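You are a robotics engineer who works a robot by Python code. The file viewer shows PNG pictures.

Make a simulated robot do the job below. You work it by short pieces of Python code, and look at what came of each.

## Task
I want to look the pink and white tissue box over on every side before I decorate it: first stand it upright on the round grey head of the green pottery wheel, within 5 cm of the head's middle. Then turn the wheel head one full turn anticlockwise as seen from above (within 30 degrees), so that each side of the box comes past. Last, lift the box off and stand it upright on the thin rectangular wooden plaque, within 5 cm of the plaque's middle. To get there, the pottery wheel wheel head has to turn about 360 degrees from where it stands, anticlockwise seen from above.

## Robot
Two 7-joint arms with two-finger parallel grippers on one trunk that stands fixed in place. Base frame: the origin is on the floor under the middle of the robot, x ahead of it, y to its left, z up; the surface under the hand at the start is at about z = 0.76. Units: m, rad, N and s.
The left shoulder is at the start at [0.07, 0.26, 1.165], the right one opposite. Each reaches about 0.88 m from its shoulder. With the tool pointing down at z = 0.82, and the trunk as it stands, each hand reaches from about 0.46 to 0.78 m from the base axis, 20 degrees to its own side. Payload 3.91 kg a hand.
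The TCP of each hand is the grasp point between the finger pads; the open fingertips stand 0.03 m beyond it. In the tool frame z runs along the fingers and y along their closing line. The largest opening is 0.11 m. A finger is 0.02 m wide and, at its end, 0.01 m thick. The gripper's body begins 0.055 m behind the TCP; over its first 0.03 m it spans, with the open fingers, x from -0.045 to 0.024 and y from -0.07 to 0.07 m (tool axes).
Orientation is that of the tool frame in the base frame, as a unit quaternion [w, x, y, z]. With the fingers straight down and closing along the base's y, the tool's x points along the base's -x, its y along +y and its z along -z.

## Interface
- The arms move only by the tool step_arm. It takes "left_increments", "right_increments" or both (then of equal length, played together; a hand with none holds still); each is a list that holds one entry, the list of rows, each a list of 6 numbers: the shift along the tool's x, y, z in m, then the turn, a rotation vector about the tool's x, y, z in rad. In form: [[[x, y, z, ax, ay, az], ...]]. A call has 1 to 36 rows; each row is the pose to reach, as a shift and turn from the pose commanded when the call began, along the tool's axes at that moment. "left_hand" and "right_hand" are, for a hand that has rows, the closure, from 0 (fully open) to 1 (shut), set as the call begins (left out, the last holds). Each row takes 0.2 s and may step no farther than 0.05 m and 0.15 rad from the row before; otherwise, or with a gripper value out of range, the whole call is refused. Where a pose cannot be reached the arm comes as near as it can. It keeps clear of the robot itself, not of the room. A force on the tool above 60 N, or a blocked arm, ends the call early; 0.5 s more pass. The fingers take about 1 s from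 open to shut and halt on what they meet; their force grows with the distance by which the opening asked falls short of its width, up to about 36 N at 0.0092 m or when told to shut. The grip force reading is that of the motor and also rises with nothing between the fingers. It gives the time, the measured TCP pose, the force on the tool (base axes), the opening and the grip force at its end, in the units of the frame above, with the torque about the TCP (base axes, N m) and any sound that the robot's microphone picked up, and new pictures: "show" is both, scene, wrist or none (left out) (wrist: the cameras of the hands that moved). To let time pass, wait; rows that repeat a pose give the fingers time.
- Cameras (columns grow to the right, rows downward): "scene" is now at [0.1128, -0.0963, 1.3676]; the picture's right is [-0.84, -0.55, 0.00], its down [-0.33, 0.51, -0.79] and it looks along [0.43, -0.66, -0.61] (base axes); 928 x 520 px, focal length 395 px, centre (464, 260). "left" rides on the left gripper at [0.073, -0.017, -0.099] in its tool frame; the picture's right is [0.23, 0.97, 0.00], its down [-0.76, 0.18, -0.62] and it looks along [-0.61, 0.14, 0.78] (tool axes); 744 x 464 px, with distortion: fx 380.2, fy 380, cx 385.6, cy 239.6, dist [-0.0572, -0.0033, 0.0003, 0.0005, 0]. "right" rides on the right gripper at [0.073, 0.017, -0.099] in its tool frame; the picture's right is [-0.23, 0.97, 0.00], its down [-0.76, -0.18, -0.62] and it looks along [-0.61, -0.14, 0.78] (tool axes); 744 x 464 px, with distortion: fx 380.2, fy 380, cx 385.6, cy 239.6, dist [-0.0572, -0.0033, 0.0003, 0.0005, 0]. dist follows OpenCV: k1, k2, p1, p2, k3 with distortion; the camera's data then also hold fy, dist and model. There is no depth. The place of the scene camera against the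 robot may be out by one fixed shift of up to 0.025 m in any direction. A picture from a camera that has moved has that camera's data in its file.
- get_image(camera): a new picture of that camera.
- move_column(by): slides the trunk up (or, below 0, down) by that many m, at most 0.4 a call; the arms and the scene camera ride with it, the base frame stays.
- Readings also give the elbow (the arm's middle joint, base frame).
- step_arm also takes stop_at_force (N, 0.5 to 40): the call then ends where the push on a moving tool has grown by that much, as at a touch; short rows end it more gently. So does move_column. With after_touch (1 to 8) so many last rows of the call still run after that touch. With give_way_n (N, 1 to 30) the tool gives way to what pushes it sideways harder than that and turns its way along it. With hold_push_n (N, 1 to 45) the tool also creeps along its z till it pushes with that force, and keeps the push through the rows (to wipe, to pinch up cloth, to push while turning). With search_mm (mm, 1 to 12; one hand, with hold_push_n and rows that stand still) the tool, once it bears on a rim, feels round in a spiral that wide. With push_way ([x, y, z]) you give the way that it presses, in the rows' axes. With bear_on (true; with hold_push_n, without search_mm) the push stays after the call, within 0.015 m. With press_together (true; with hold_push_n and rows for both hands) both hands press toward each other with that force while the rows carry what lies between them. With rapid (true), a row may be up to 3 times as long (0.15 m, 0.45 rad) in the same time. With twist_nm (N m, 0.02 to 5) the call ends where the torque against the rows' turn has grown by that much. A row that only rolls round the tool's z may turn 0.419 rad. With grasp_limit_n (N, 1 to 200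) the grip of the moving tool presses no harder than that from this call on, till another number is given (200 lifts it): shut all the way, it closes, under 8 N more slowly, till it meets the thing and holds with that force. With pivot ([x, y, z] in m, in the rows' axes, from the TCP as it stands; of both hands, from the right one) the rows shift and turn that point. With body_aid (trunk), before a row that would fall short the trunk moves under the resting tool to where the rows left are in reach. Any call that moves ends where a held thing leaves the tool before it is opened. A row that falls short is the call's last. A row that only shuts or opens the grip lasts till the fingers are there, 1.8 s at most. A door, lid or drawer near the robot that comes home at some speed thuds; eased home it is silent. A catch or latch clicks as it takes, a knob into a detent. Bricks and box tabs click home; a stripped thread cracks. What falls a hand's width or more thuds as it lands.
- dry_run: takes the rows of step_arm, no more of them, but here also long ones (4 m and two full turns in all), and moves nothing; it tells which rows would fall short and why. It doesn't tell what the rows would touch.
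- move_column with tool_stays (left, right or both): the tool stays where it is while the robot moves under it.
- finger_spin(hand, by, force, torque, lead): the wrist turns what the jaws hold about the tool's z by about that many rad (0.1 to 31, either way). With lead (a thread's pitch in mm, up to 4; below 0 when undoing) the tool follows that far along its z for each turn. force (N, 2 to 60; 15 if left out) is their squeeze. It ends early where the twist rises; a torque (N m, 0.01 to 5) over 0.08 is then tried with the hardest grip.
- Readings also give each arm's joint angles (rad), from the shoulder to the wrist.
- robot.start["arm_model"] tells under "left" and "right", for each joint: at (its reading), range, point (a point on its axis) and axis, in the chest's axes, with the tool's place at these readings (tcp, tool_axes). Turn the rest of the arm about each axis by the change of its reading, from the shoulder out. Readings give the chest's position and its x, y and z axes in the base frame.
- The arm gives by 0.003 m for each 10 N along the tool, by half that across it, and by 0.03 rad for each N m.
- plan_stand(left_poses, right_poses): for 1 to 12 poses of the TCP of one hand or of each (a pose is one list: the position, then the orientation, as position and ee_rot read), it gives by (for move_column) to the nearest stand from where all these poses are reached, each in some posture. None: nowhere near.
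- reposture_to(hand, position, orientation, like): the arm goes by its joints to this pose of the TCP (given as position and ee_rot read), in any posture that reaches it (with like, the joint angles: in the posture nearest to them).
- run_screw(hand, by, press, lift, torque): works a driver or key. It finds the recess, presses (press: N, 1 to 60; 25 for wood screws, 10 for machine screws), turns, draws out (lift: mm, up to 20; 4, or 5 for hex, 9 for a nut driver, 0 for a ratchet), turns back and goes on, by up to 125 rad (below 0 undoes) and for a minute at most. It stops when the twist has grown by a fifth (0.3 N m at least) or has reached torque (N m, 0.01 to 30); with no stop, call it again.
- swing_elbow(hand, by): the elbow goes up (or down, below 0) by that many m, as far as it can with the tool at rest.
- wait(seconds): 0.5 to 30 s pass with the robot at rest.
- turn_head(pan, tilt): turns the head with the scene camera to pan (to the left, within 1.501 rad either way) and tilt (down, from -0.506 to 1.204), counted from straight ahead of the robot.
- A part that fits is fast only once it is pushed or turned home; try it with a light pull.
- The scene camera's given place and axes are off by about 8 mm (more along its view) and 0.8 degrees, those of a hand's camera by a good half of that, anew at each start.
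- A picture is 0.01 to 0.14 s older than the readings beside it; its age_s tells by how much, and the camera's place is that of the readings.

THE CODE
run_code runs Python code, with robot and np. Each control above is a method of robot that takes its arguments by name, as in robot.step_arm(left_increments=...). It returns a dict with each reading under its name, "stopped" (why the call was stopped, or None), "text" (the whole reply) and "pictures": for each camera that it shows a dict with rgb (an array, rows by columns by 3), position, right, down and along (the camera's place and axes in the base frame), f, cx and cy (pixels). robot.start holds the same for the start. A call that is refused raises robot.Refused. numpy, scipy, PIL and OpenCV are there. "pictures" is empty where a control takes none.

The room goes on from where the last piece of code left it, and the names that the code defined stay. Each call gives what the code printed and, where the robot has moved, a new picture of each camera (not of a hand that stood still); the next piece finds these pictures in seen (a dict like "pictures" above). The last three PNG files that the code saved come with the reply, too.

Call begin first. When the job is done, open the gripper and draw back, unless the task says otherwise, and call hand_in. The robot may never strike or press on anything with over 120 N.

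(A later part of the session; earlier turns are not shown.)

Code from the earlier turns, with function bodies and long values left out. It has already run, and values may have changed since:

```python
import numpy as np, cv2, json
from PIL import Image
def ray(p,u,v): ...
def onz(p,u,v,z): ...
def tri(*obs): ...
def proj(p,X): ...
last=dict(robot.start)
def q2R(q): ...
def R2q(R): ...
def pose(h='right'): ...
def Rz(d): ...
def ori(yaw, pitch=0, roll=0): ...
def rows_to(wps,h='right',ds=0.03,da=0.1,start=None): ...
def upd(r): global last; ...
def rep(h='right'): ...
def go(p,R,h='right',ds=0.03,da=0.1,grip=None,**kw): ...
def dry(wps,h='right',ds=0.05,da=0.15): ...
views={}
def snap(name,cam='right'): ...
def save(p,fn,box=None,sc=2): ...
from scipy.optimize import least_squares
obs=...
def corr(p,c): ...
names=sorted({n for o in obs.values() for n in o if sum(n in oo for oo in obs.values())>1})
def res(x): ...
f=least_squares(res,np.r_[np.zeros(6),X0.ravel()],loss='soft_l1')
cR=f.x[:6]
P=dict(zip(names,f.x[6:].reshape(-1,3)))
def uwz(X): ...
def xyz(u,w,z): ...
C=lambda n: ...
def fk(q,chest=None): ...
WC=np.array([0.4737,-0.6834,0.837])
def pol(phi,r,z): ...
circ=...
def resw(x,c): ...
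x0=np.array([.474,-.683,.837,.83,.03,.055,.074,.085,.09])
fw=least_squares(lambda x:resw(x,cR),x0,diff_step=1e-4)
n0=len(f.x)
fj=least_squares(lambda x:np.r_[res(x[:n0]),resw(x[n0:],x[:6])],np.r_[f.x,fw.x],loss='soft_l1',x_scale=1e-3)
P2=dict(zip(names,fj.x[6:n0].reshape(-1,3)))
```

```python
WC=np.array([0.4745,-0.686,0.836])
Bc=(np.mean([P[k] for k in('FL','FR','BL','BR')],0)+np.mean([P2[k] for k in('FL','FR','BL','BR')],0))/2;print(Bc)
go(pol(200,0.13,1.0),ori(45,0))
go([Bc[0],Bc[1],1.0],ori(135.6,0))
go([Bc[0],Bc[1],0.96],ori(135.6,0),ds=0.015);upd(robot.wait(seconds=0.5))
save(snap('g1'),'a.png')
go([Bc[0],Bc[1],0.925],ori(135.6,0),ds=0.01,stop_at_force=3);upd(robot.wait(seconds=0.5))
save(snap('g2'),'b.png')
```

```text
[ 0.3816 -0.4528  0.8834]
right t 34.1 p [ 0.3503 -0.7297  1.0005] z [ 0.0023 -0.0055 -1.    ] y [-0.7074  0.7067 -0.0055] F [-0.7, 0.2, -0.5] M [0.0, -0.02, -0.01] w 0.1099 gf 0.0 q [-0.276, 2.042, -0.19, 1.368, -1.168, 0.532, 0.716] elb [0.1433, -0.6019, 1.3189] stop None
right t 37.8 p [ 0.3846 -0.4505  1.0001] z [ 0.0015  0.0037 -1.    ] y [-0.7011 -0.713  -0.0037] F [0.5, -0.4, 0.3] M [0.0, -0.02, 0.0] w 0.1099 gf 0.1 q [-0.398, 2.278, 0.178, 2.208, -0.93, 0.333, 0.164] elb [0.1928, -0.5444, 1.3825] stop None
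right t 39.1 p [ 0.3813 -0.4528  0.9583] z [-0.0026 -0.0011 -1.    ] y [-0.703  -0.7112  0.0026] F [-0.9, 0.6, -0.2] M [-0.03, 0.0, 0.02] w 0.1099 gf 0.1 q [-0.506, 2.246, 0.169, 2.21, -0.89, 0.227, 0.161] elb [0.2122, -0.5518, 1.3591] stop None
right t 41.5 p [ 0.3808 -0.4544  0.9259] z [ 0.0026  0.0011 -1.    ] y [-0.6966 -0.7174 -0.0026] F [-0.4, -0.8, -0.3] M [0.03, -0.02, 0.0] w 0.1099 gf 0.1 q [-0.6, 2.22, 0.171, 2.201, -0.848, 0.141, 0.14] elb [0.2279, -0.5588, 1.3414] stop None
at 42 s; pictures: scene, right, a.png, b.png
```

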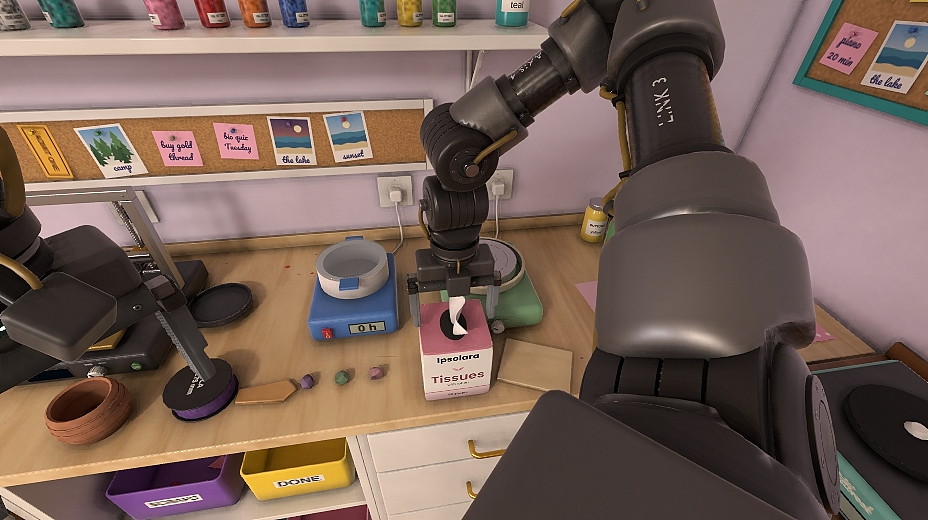

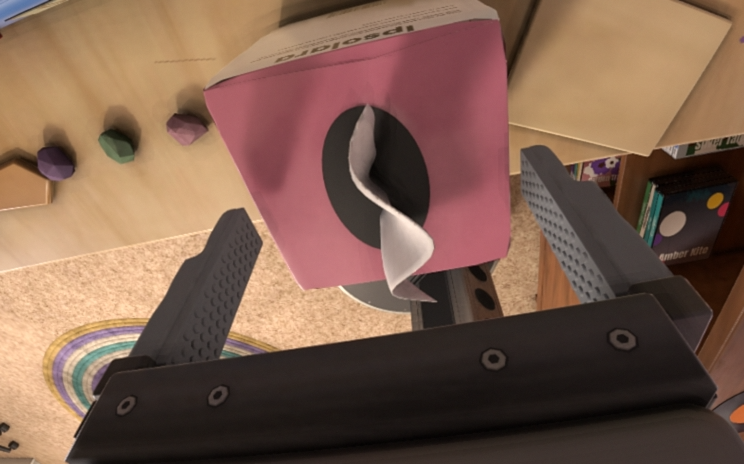

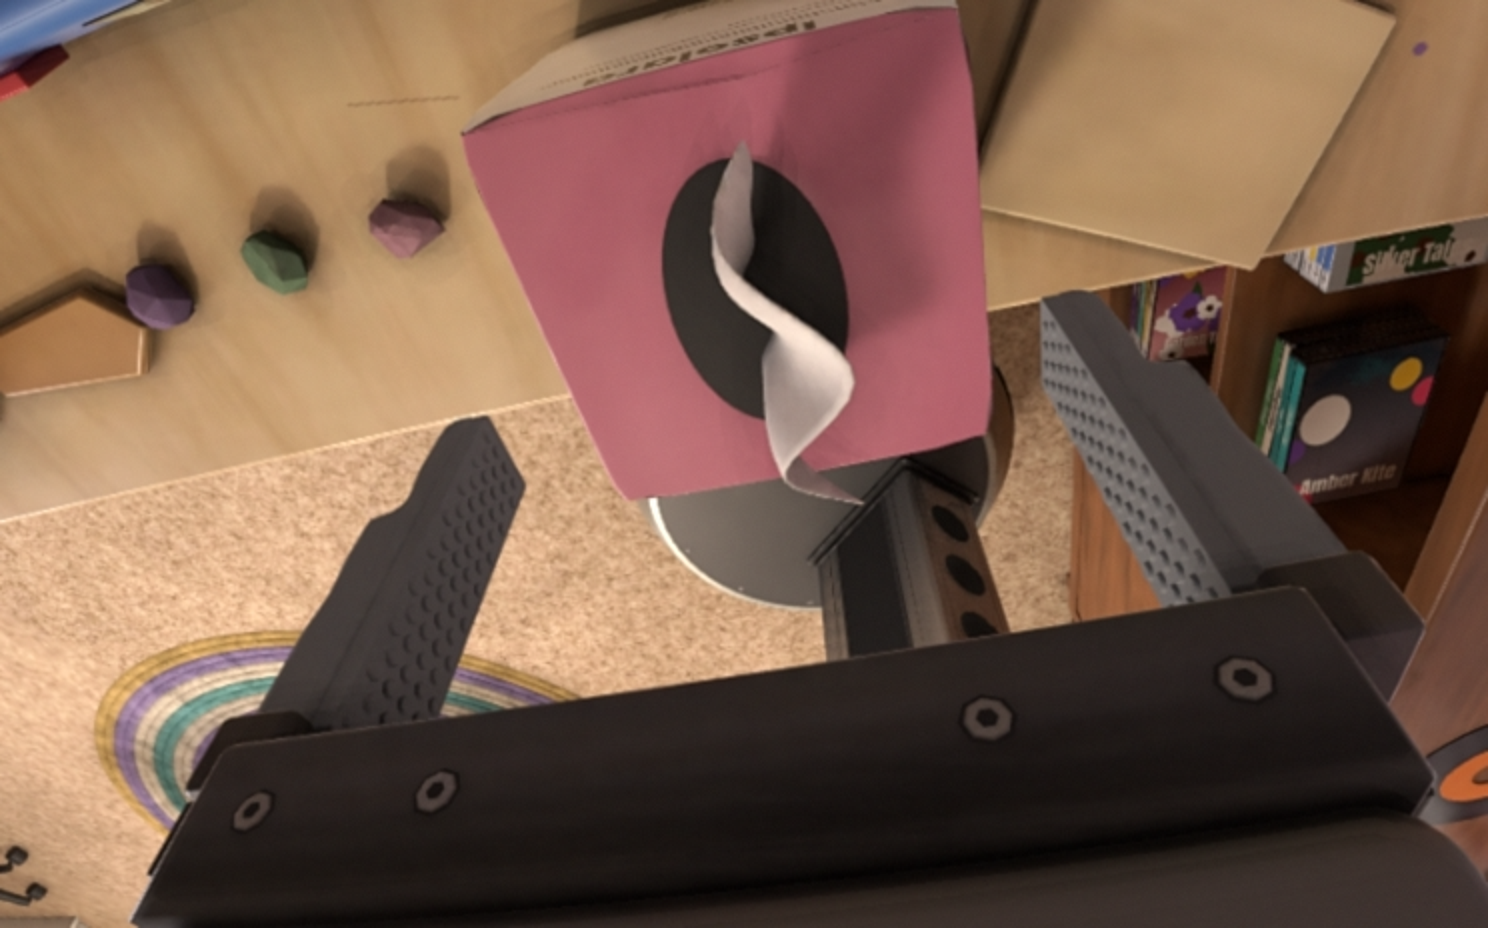

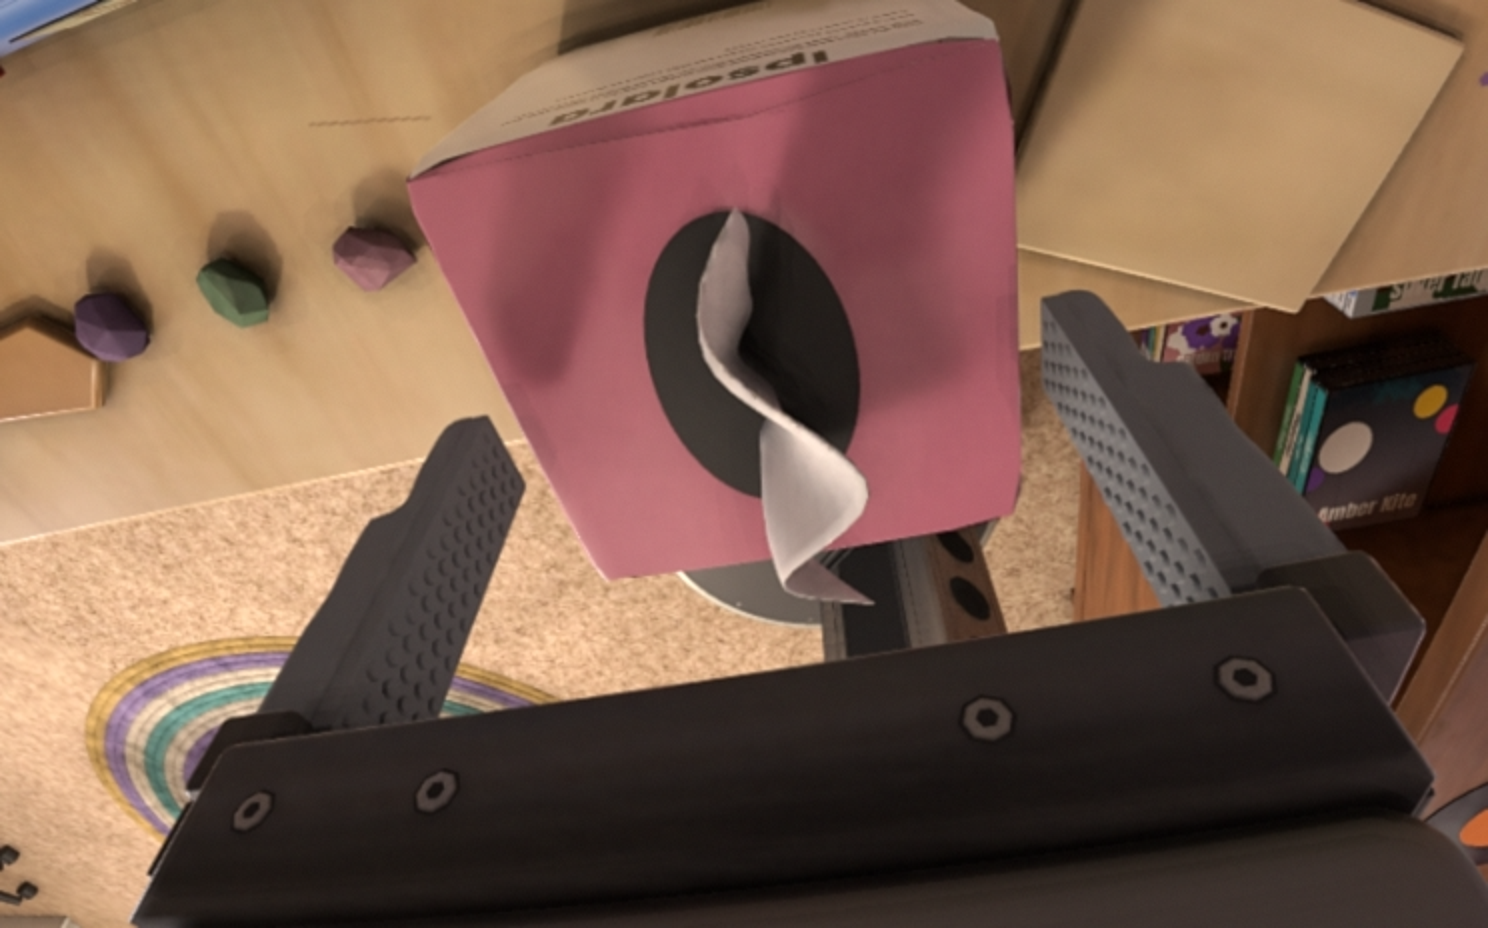

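```python
obs['g1']=dict(BL=(462,133),FL=(628,499),FR=(986,433),pink=(405,226),green=(275,262),purple=(160,296),p2=(1394,17),p3=(1252,268),dot=(1419,49),sL=(348,105),sR=(458,97))
obs['g2']=dict(BL=(408,180),BR=(998,40),FL=(608,580),FR=(1013,515),pink=(373,257),green=(233,292),purple=(112,326),p2=(1464,42),p3=(1299,312),sL=(309,125),sR=(429,118))
obs['w1']=dict(p1=(873,503),p2=(1128,556),BR=(722,665));obs['w2']=dict(p1=(1061,238),p4=(1273,288))
names=sorted({n for o in obs.values() for n in o if sum(n in oo for oo in obs.values())>1})
X0=np.array([tri(*[(C(v),o[n][0]/2,o[n][1]/2) for v,o in obs.items() if n in o])[0] for n in names]);n0=6+X0.size
tips=np.array([(243.3,207.4),(262.5,241.8),(519.8,148.8),(521.0,193.7)])-0.4
def rest(c,e):
    p=corr(views['g2'],c);t,R=views['g2']['tcp']
    return (proj(p,[t+R@np.array([a,b,e[0]]) for b in(-.055,.055) for a in (e[1],-e[1])])-tips).ravel()
fj=least_squares(lambda x:np.r_[res(x[:n0]),resw(x[n0:-2],x[:6]),rest(x[:6],x[-2:])],np.r_[cR,X0.ravel(),fw.x,0.03,0.01],loss='soft_l1',x_scale=1e-3)
print(fj.x[:6],fj.x[n0:],fj.fun.std(),fj.fun[-8:]);P2=dict(zip(names,fj.x[6:n0].reshape(-1,3)))
for n in names: print(n,P2[n],uwz(P2[n]))
cR=fj.x[:6]
def edge_y(v,z):
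    p=C(v);t,R=views[v]['tcp'];im=p['rgb'].astype(float)
    pk=(im[...,0]-im[...,1])/(im[...,0]+im[...,1]+1)
    out=[]
    for sg in(-1,1):
        ys=[]
        for x in np.linspace(-0.04,0.04,9):
            y=sg*np.linspace(0.045,0.062,171);X=t+np.outer(y,R[:,1])+x*R[:,0];X=X+np.outer((z-X[:,2])/R[2,2],R[:,2])
            uv=proj(p,X).astype(np.float32);val=cv2.remap(pk.astype(np.float32),uv[:,0][None],uv[:,1][None],cv2.INTER_LINEAR)[0]
            th=(np.median(val[:30])+np.median(val[-30:]))/2;ys.append(y[np.argmax(val<th)])
        out.append(np.array(ys)*1000)
    return out
print(views['g2']['tcp'][0])
for z in(0.881,0.883,0.885):
    for v in('g1','g2'):
        a,b=edge_y(v,z);print(z,v,a.round(1),b.round(1),(b-a)[3:6].mean())
```

```text
[ 0.001  -0.004  -0.0081  0.0008  0.0046  0.0055] [ 0.474  -0.6867  0.8364  0.8306  0.0301  0.0552  0.0754  0.0883  0.0943  0.0277  0.0098] 0.9649448081588996 [ 1.4821 -0.1141  2.1993  1.627  -0.1644  0.6455 -0.4705 -0.1584]
BL [ 0.4584 -0.452   0.8829] [0.0046 0.6438 0.8829]
BR [ 0.3807 -0.5291  0.8819] [-0.1049  0.6434  0.8819]
FL [ 0.3809 -0.3763  0.8845] [0.0032 0.5354 0.8845]
FR [ 0.3052 -0.4527  0.8851] [-0.1043  0.5359  0.8851]
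dot [ 0.1987 -0.6218  0.7612] [-0.2992  0.5802  0.7612]
green [ 0.5319 -0.3156  0.7642] [0.1529 0.5993 0.7642]
p1 [ 0.3395 -0.5756  0.762 ] [-0.167   0.6471  0.762 ]
p2 [ 0.2176 -0.622   0.7623] [-0.2859  0.5937  0.7623]
p3 [ 0.1949 -0.5289  0.7788] [-0.2362  0.5118  0.7788]
p4 [ 0.3049 -0.4838  0.7642] [-0.1265  0.5577  0.7642]
pink [ 0.4882 -0.3601  0.7673] [0.0906 0.5998 0.7673]
purple [ 0.5746 -0.2724  0.7635] [0.2137 0.599  0.7635]
sL [ 0.5217 -0.3916  0.7622] [0.092  0.6458 0.7622]
sR [ 0.4875 -0.4137  0.7591] [0.0521 0.6373 0.7591]
wheel [ 0.4725 -0.6865  0.8352] [-0.1513  0.8195  0.8352]
[ 0.3808 -0.4544  0.926 ]
0.881 g1 [-58.3 -58.3 -58.5 -58.5 -58.5 -58.4 -58.4 -58.4 -58.4] [58.  57.3 57.  56.6 56.7 56.7 57.6 57.1 56.8] 115.13333333333333
0.881 g2 [-58.9 -59.1 -59.2 -59.1 -59.2 -59.  -58.8 -58.9 -59. ] [54.5 55.  56.1 55.  55.2 55.4 55.5 56.4 55.9] 114.3
0.883 g1 [-57.3 -57.5 -57.6 -57.6 -57.6 -57.5 -57.4 -57.6 -57.6] [57.6 56.8 56.8 56.2 56.3 56.3 57.  57.  56.4] 113.83333333333333
0.883 g2 [-58.  -58.1 -58.2 -58.1 -58.1 -58.  -57.7 -57.9 -57.8] [54.2 54.3 55.8 54.9 54.8 54.9 55.  55.7 55.4] 112.93333333333334
0.885 g1 [-56.4 -56.6 -56.7 -56.6 -56.7 -56.6 -56.5 -56.8 -56.7] [57.2 56.1 56.3 55.7 55.8 56.2 56.4 56.9 56.1] 112.53333333333335
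0.885 g2 [-56.8 -57.1 -57.1 -57.1 -57.1 -57.  -56.6 -56.8 -56.5] [53.7 53.9 56.3 57.9 54.3 54.3 54.5 55.1 55. ] 112.56666666666666
at 42 s; pictures: none, as the robot has not moved
```

```python
p,R=pose();p=p-0.001*R[:,1]
go([p[0],p[1],0.903],ori(135.6,0),ds=0.002,stop_at_force=2);upd(robot.wait(seconds=0.5));rep()
save(snap('g3'),'a.png')
save(views['g3'],'b.png',(200,170,300,270),9);save(views['g3'],'c.png',(480,120,580,220),9)
```

```text
right t 43.9 p [ 0.3798 -0.4548  0.9143] z [ 0.0019 -0.0008 -1.    ] y [-0.6966 -0.7174 -0.0008] F [0.2, -0.5, 0.3] M [-0.02, 0.04, -0.01] w 0.1099 gf 0.1 q [-0.639, 2.217, 0.176, 2.197, -0.833, 0.113, 0.14] elb [0.2343, -0.5597, 1.3352] stop stopped in row 7 (right hand): the force on the tool changed by as much as was asked; the commanded pose now lies on the row's line, as far along as the tool got
right t 44.4 p [ 0.3798 -0.4547  0.9145] z [ 0.0019 -0.0008 -1.    ] y [-0.6966 -0.7174 -0.0008] F [0.6, 0.0, 0.8] M [-0.03, 0.05, 0.0] w 0.1099 gf 0.0 q [-0.639, 2.217, 0.176, 2.197, -0.833, 0.113, 0.14] elb [0.2343, -0.5597, 1.3352] stop None
at 44 s; pictures: scene, right, a.png, b.png, c.png
```

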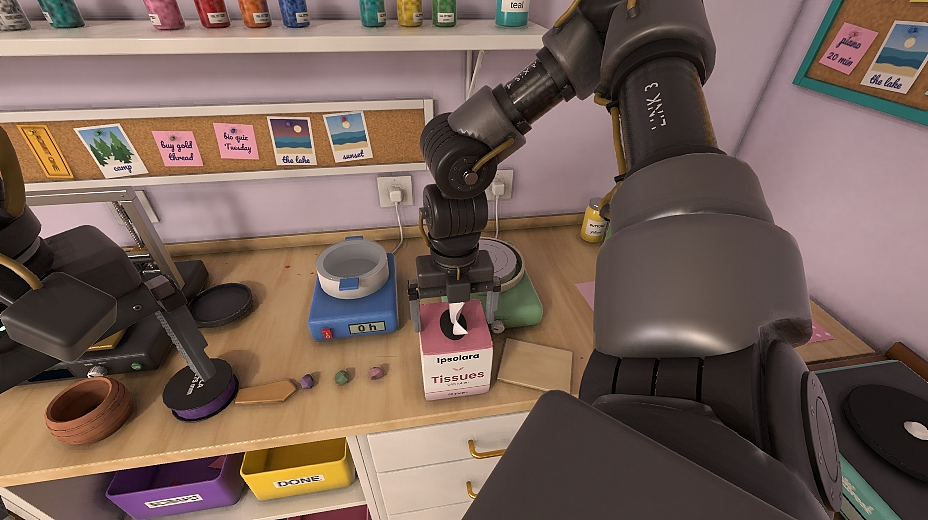

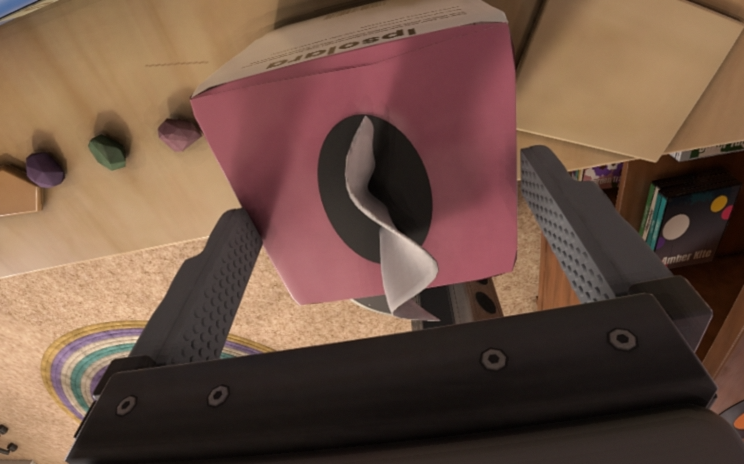

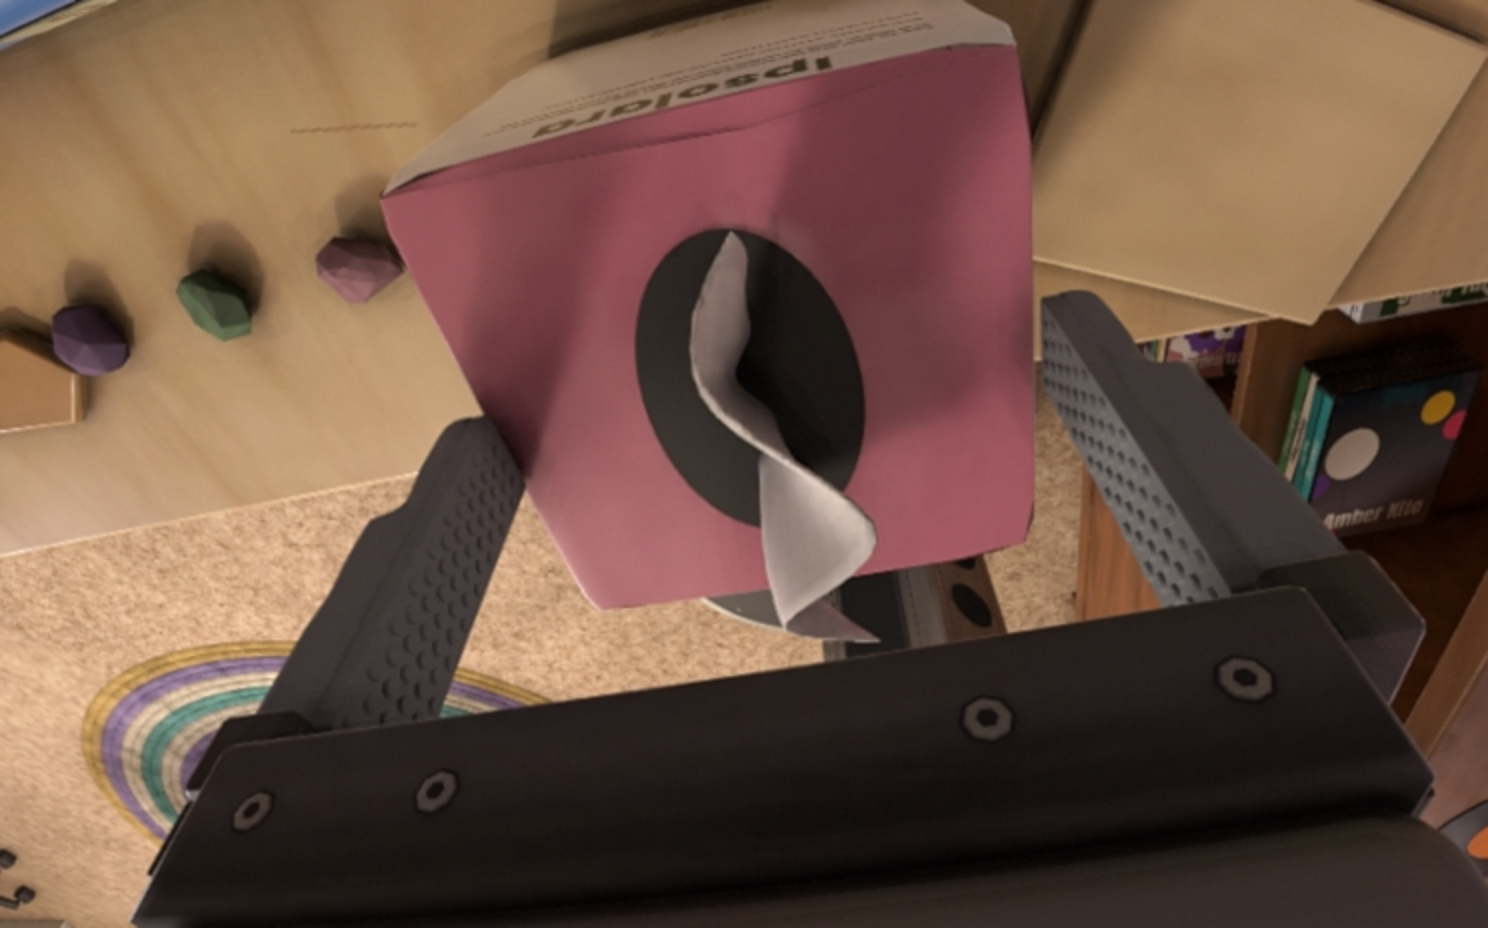

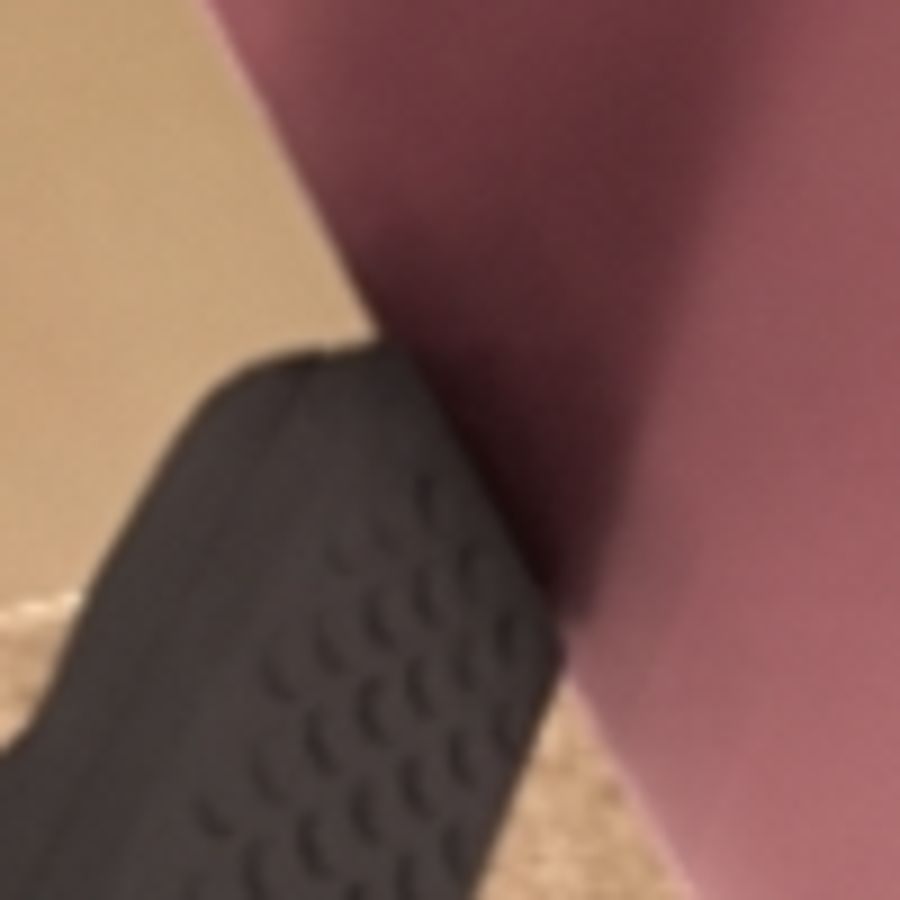

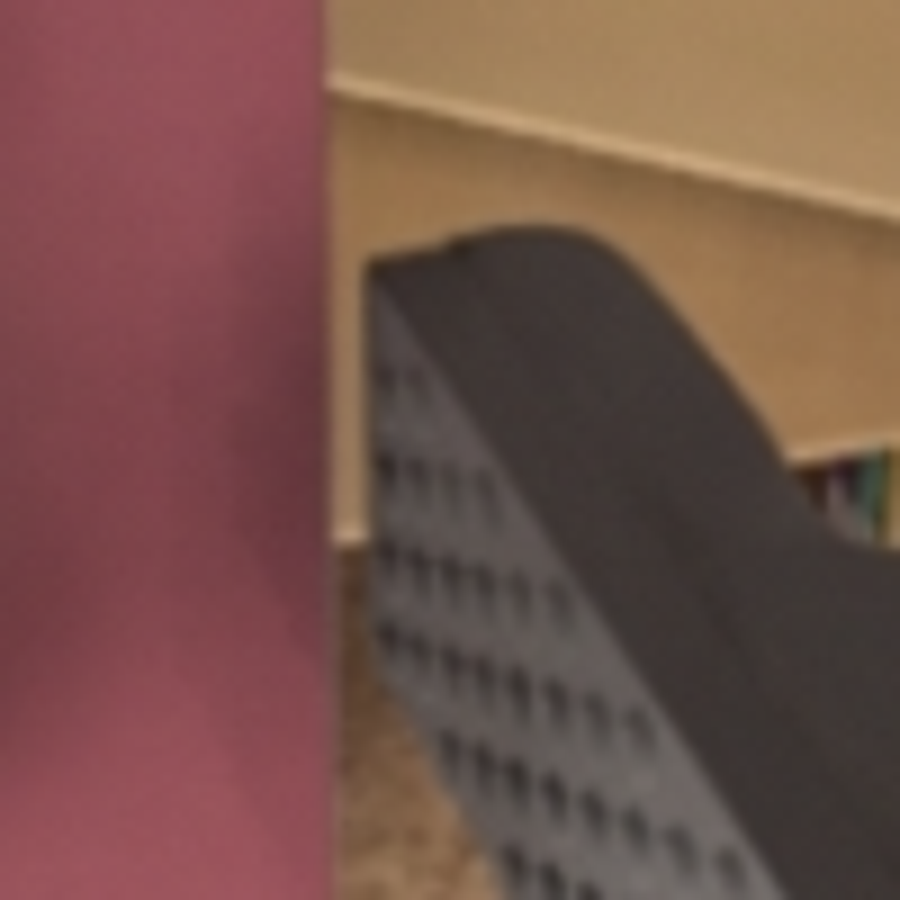

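```python
def rel(rows,h='right',grip=None,**kw):
    a={h+'_increments':[[[float(x) for x in r] for r in rows]]}
    if grip is not None: a[h+'_hand']=grip
    r=upd(robot.step_arm(**a,**kw)); rep(h); return r
def tipview(name,fn='a.png'):
    p=snap(name);im=Image.fromarray(p['rgb'])
    a=im.crop((215,185,290,260)).resize((750,750),Image.BICUBIC);b=im.crop((485,135,560,210)).resize((750,750),Image.BICUBIC)
    o=Image.new('RGB',(1500,750));o.paste(a,(0,0));o.paste(b,(750,0));o.save(fn)
rel([[0,0,-0.002,0,0,0],[0,-0.0012,-0.002,0,0,0],[0,-0.0012,-0.002,0,0,0],[0,-0.0012,-0.001,0,0,0],[0,-0.0012,-0.001,0,0,0]])
upd(robot.wait(seconds=0.5));rep();tipview('g4')
```

```text
right t 45.5 p [ 0.3817 -0.4532  0.9158] z [ 0.0026  0.0011 -1.    ] y [-0.6953 -0.7187 -0.0026] F [-0.4, 0.8, 0.4] M [-0.02, 0.01, 0.02] w 0.1099 gf 0.1 q [-0.637, 2.218, 0.178, 2.197, -0.833, 0.115, 0.141] elb [0.2327, -0.5607, 1.3349] stop None
right t 46.0 p [ 0.3818 -0.4532  0.9159] z [ 0.0026  0.0011 -1.    ] y [-0.6966 -0.7174 -0.0026] F [0.1, 0.2, -0.7] M [0.02, 0.0, 0.02] w 0.1099 gf 0.0 q [-0.637, 2.218, 0.178, 2.197, -0.833, 0.115, 0.141] elb [0.2327, -0.5607, 1.3349] stop None
at 46 s; pictures: scene, a.png
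```

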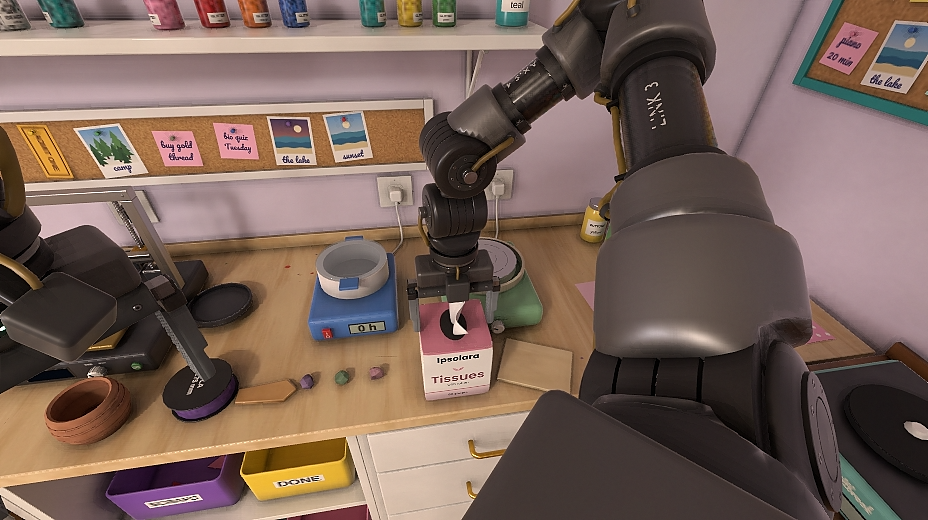

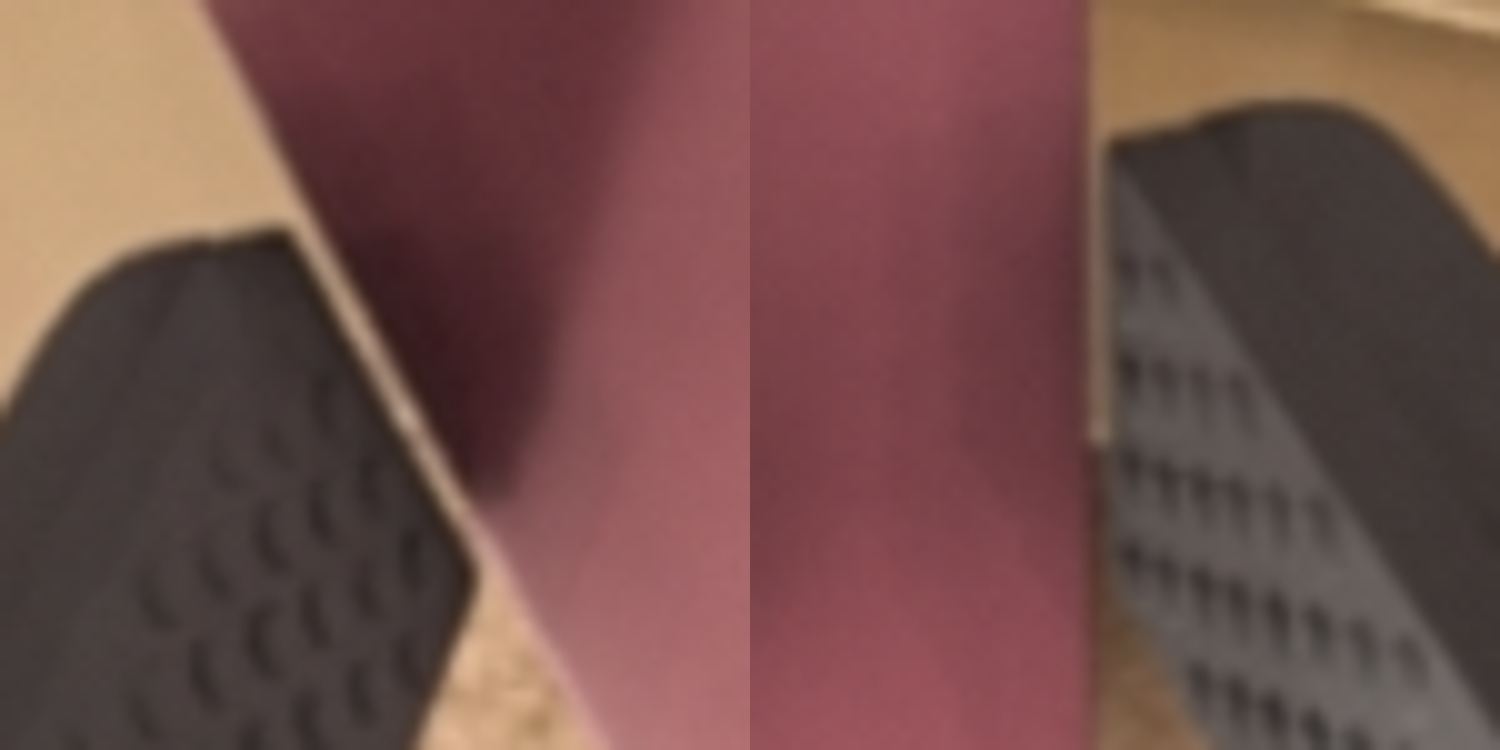

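```python
rel([[0,-0.0002,z,0,0,0] for z in np.arange(0.001,0.0081,0.001)],stop_at_force=3)
upd(robot.wait(seconds=0.5));rep();tipview('g5')
```

```text
right t 47.3 p [ 0.3824 -0.4535  0.9154] z [ 0.0019 -0.0008 -1.    ] y [-0.6966 -0.7174 -0.0008] F [0.7, 0.1, 1.3] M [-0.03, 0.01, -0.01] w 0.1099 gf 0.0 q [-0.642, 2.218, 0.178, 2.196, -0.831, 0.113, 0.141] elb [0.2323, -0.5589, 1.3365] stop stopped in row 4 (right hand): the force on the tool changed by as much as was asked; the commanded pose now lies on the row's line, as far along as the tool got
right t 47.8 p [ 0.3824 -0.4535  0.9154] z [ 0.0019 -0.0008 -1.    ] y [-0.6966 -0.7174 -0.0008] F [0.4, -1.4, 0.9] M [-0.02, 0.02, -0.04] w 0.1099 gf 0.0 q [-0.642, 2.218, 0.178, 2.196, -0.831, 0.113, 0.141] elb [0.2323, -0.5589, 1.3365] stop None
at 48 s; pictures: scene, a.png
```

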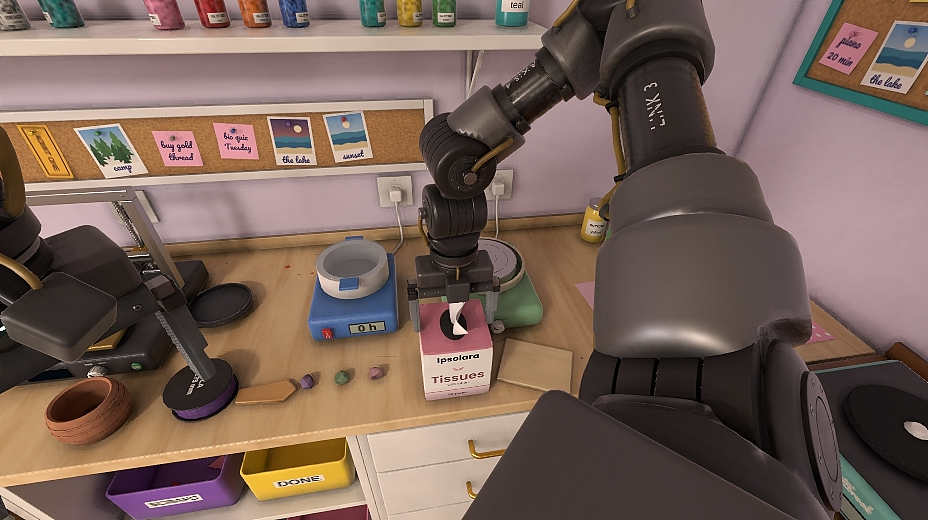

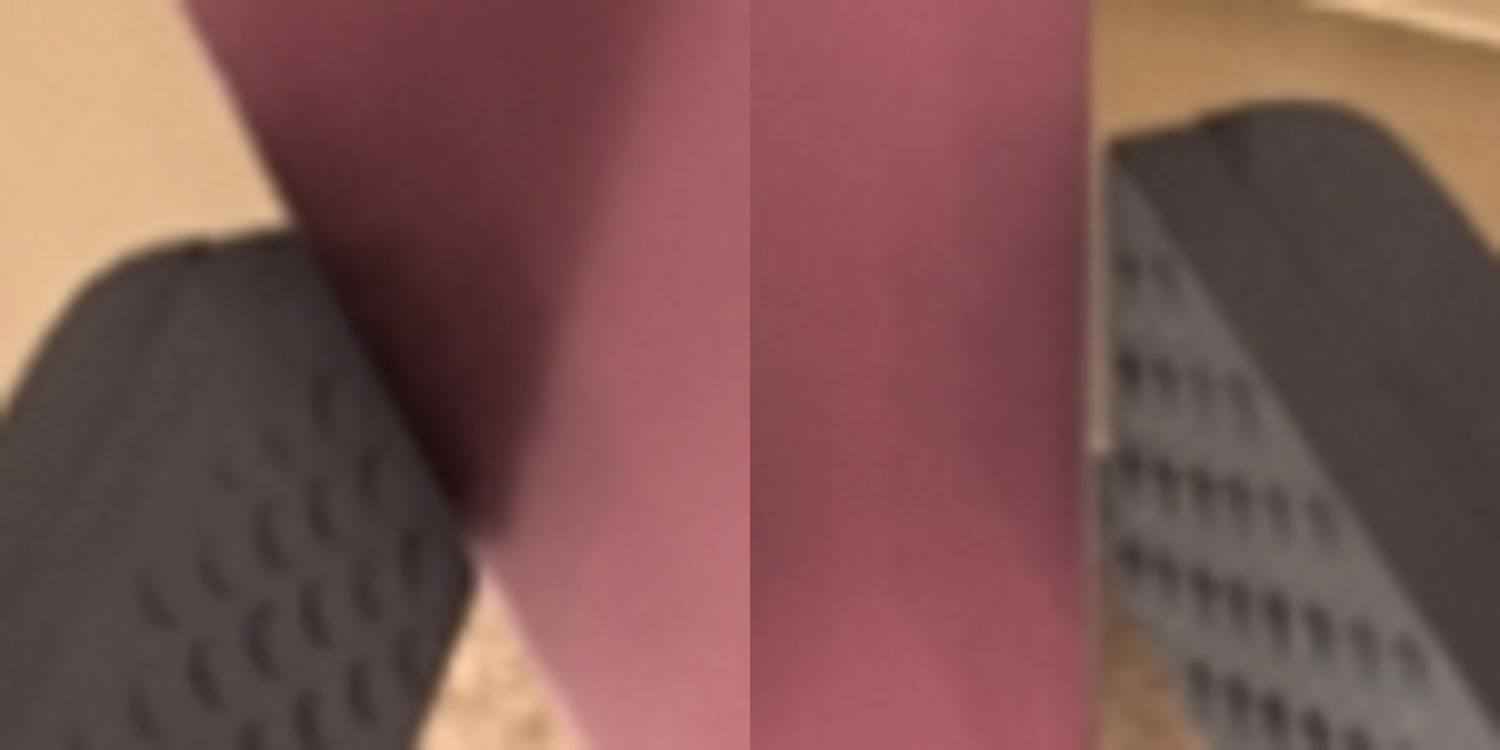

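```python
# rotation about tool x by +a: y-> y cos + z sin, so +y finger goes deeper; use -a to lower the -y finger
a=-np.radians(2)
rel([[0,0,-0.003,0,0,0],[0,-0.002,-0.004,a,0,0],[0,-0.003,-0.004,a,0,0],[0,-0.003,-0.003,a,0,0],[0,-0.003,-0.003,a,0,0]])
rel([[0,0,z,0,0,0] for z in np.arange(0.001,0.0081,0.001)],stop_at_force=2.5)
upd(robot.wait(seconds=0.5));rep();tipview('g6')
```

```text
right t 48.8 p [ 0.3827 -0.4519  0.918 ] z [-0.0283 -0.0273 -0.9992] y [-0.6961 -0.7169  0.0393] F [-0.2, 0.1, -0.3] M [0.02, 0.04, -0.02] w 0.1099 gf 0.0 q [-0.668, 2.265, 0.197, 2.185, -0.841, 0.138, 0.169] elb [0.2475, -0.5481, 1.3375] stop None
right t 49.8 p [ 0.3845 -0.4502  0.9169] z [-0.0284 -0.0273 -0.9992] y [-0.6966 -0.7164  0.0394] F [-0.1, -0.8, -0.6] M [-0.02, 0.0, 0.01] w 0.1099 gf 0.1 q [-0.67, 2.264, 0.199, 2.189, -0.84, 0.134, 0.171] elb [0.2494, -0.5485, 1.3391] stop stopped in row 3 (right hand): the force on the tool changed by as much as was asked; the commanded pose now lies on the row's line, as far along as the tool got
right t 50.3 p [ 0.3846 -0.4503  0.917 ] z [-0.0284 -0.0273 -0.9992] y [-0.6966 -0.7164  0.0394] F [-0.6, 0.2, -0.7] M [0.0, 0.02, 0.0] w 0.1099 gf 0.1 q [-0.67, 2.264, 0.199, 2.187, -0.84, 0.134, 0.171] elb [0.2494, -0.5485, 1.3391] stop None
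at 50 s; pictures: scene, a.png
```

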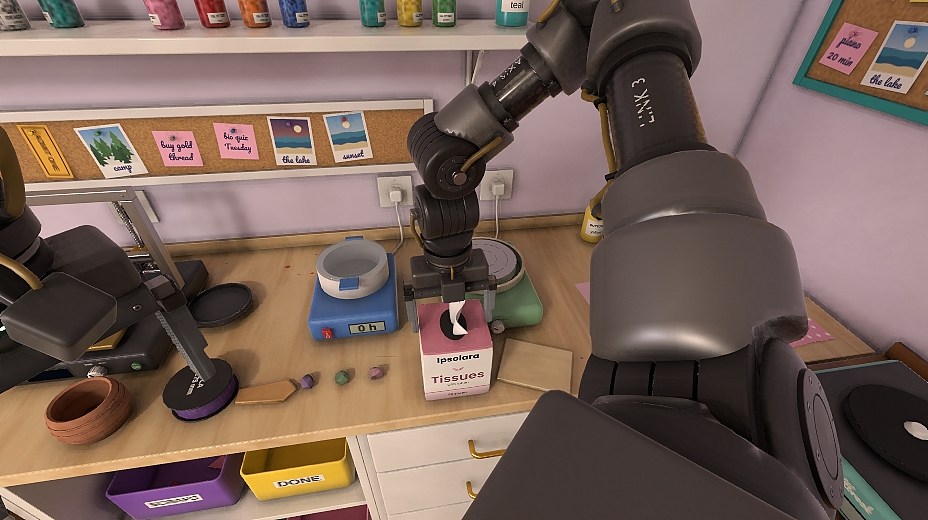

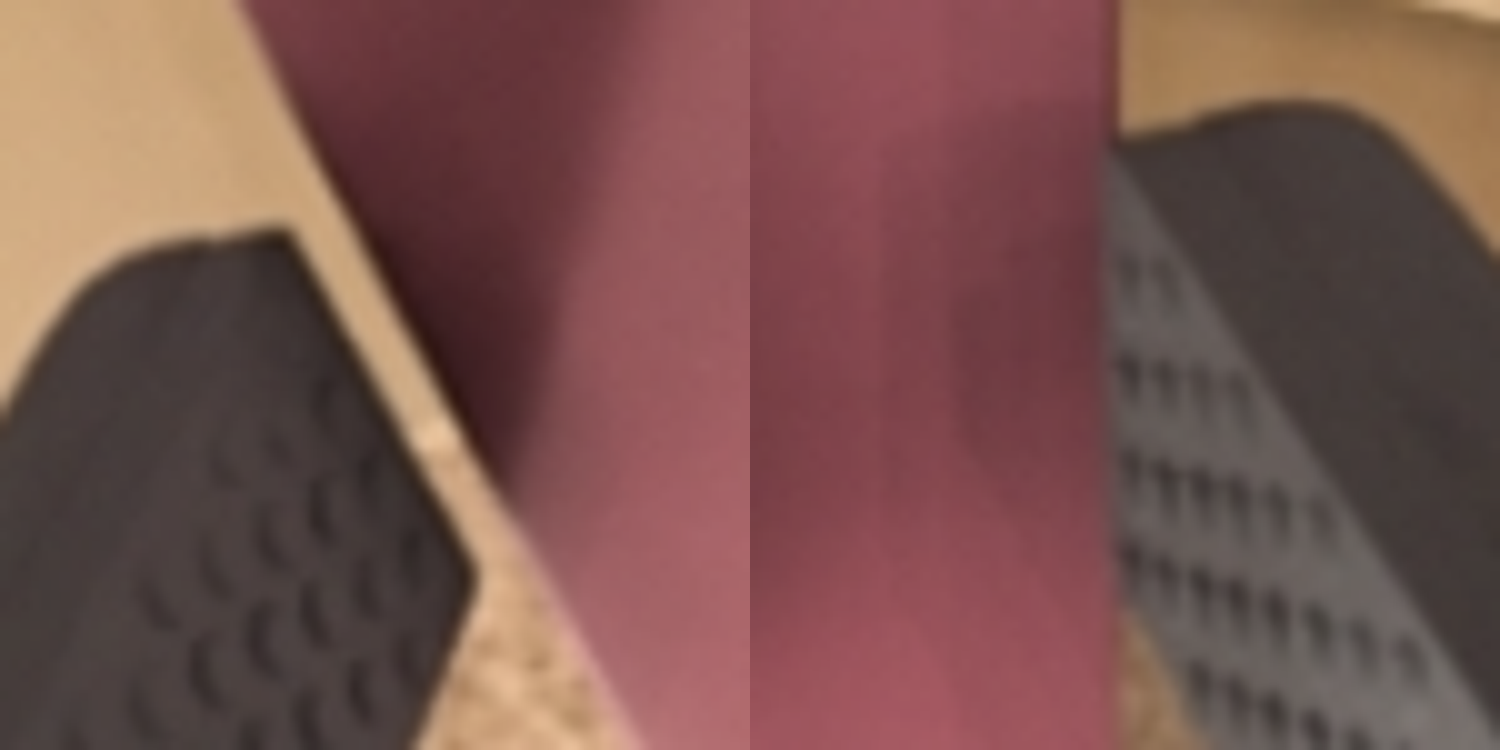

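```python
rel([[0,0,-0.0008,0,0,0]]+[[0,y,-0.0008,0,0,0] for y in (0.001,0.002,0.003,0.004,0.0045,0.0045)])
upd(robot.wait(seconds=0.5));rep();tipview('g7')
```

```text
right t 51.8 p [ 0.3815 -0.4532  0.9187] z [-0.032  -0.0259 -0.9992] y [-0.6946 -0.7182  0.0409] F [-0.2, 0.3, 0.2] M [0.03, 0.0, 0.05] w 0.1099 gf 0.1 q [-0.656, 2.253, 0.187, 2.19, -0.846, 0.134, 0.161] elb [0.2415, -0.5498, 1.3399] stop None
right t 52.3 p [ 0.3815 -0.4532  0.9187] z [-0.032  -0.0259 -0.9992] y [-0.6946 -0.7182  0.0409] F [-0.5, -0.1, 0.0] M [0.01, 0.0, 0.03] w 0.1099 gf 0.0 q [-0.656, 2.253, 0.187, 2.19, -0.846, 0.134, 0.161] elb [0.2447, -0.5473, 1.3397] stop None
at 52 s; pictures: scene, right, a.png
```

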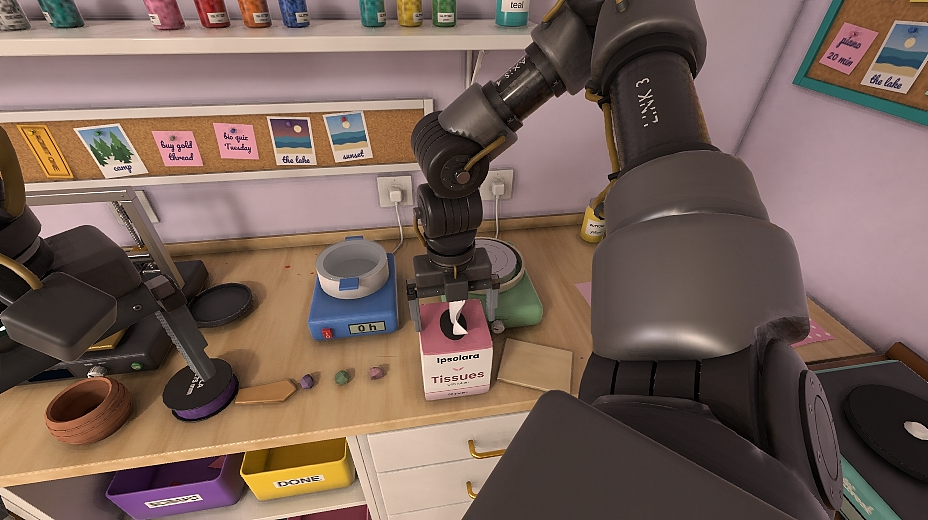

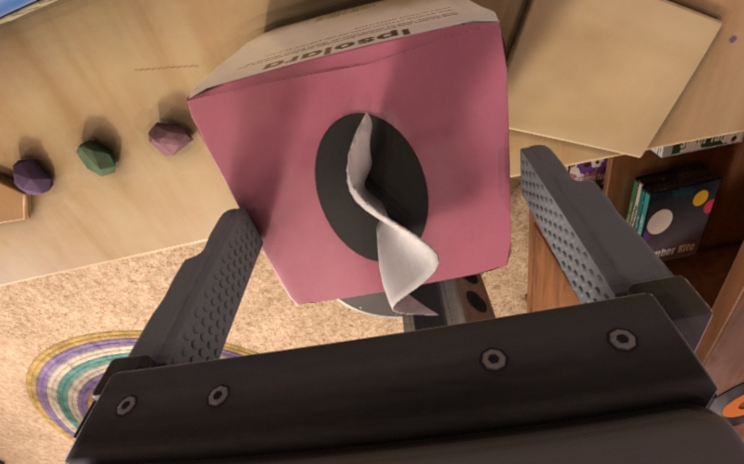

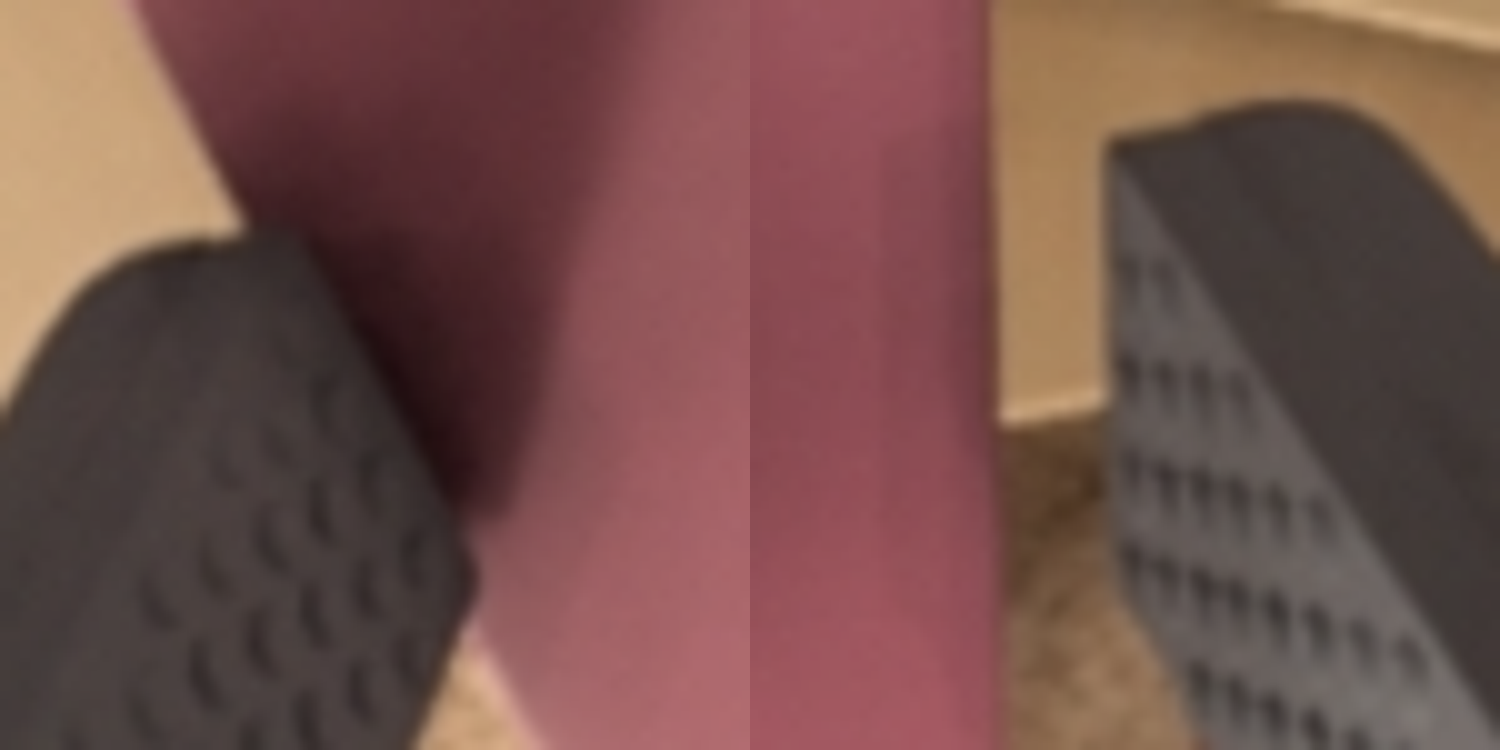

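```python
a=-np.radians(0.7)
rel([[0,0,-0.002,0,0,0],[0,-0.004,-0.002,a,0,0],[0,-0.008,-0.002,a,0,0],[0,-0.008,-0.002,a,0,0]])
upd(robot.wait(seconds=0.5));rep()
dz=pose()[0][2]-0.9138
rel([[0,0,z,0,0,0] for z in np.linspace(0,dz,8)[1:]],stop_at_force=4)
upd(robot.wait(seconds=0.5));rep();tipview('g8')
```

```text
right t 53.2 p [ 0.3876 -0.4469  0.9195] z [-0.0291 -0.04   -0.9988] y [-0.6946 -0.7178  0.049 ] F [0.4, -0.1, -0.1] M [0.0, 0.03, 0.03] w 0.1099 gf 0.2 q [-0.679, 2.285, 0.209, 2.189, -0.841, 0.134, 0.19] elb [0.254, -0.5414, 1.3444] stop None
right t 53.7 p [ 0.3872 -0.4472  0.9195] z [-0.0291 -0.04   -0.9988] y [-0.6946 -0.7178  0.049 ] F [0.2, 0.0, -0.3] M [0.03, 0.0, 0.02] w 0.1099 gf 0.0 q [-0.679, 2.283, 0.209, 2.189, -0.841, 0.134, 0.188] elb [0.254, -0.5414, 1.3444] stop None
right t 55.3 p [ 0.3873 -0.4485  0.9128] z [-0.0291 -0.04   -0.9988] y [-0.6946 -0.7178  0.049 ] F [-0.1, -0.9, 0.6] M [-0.01, 0.01, 0.03] w 0.1099 gf 0.1 q [-0.695, 2.283, 0.211, 2.182, -0.836, 0.126, 0.187] elb [0.2552, -0.5426, 1.3389] stop None
right t 55.8 p [ 0.3872 -0.4484  0.9129] z [-0.0291 -0.04   -0.9988] y [-0.6946 -0.7178  0.049 ] F [0.6, 0.4, -0.5] M [0.01, -0.04, -0.01] w 0.1099 gf 0.0 q [-0.695, 2.283, 0.211, 2.182, -0.836, 0.126, 0.187] elb [0.2552, -0.5426, 1.3389] stop None
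at 56 s; pictures: scene, right, a.png
```

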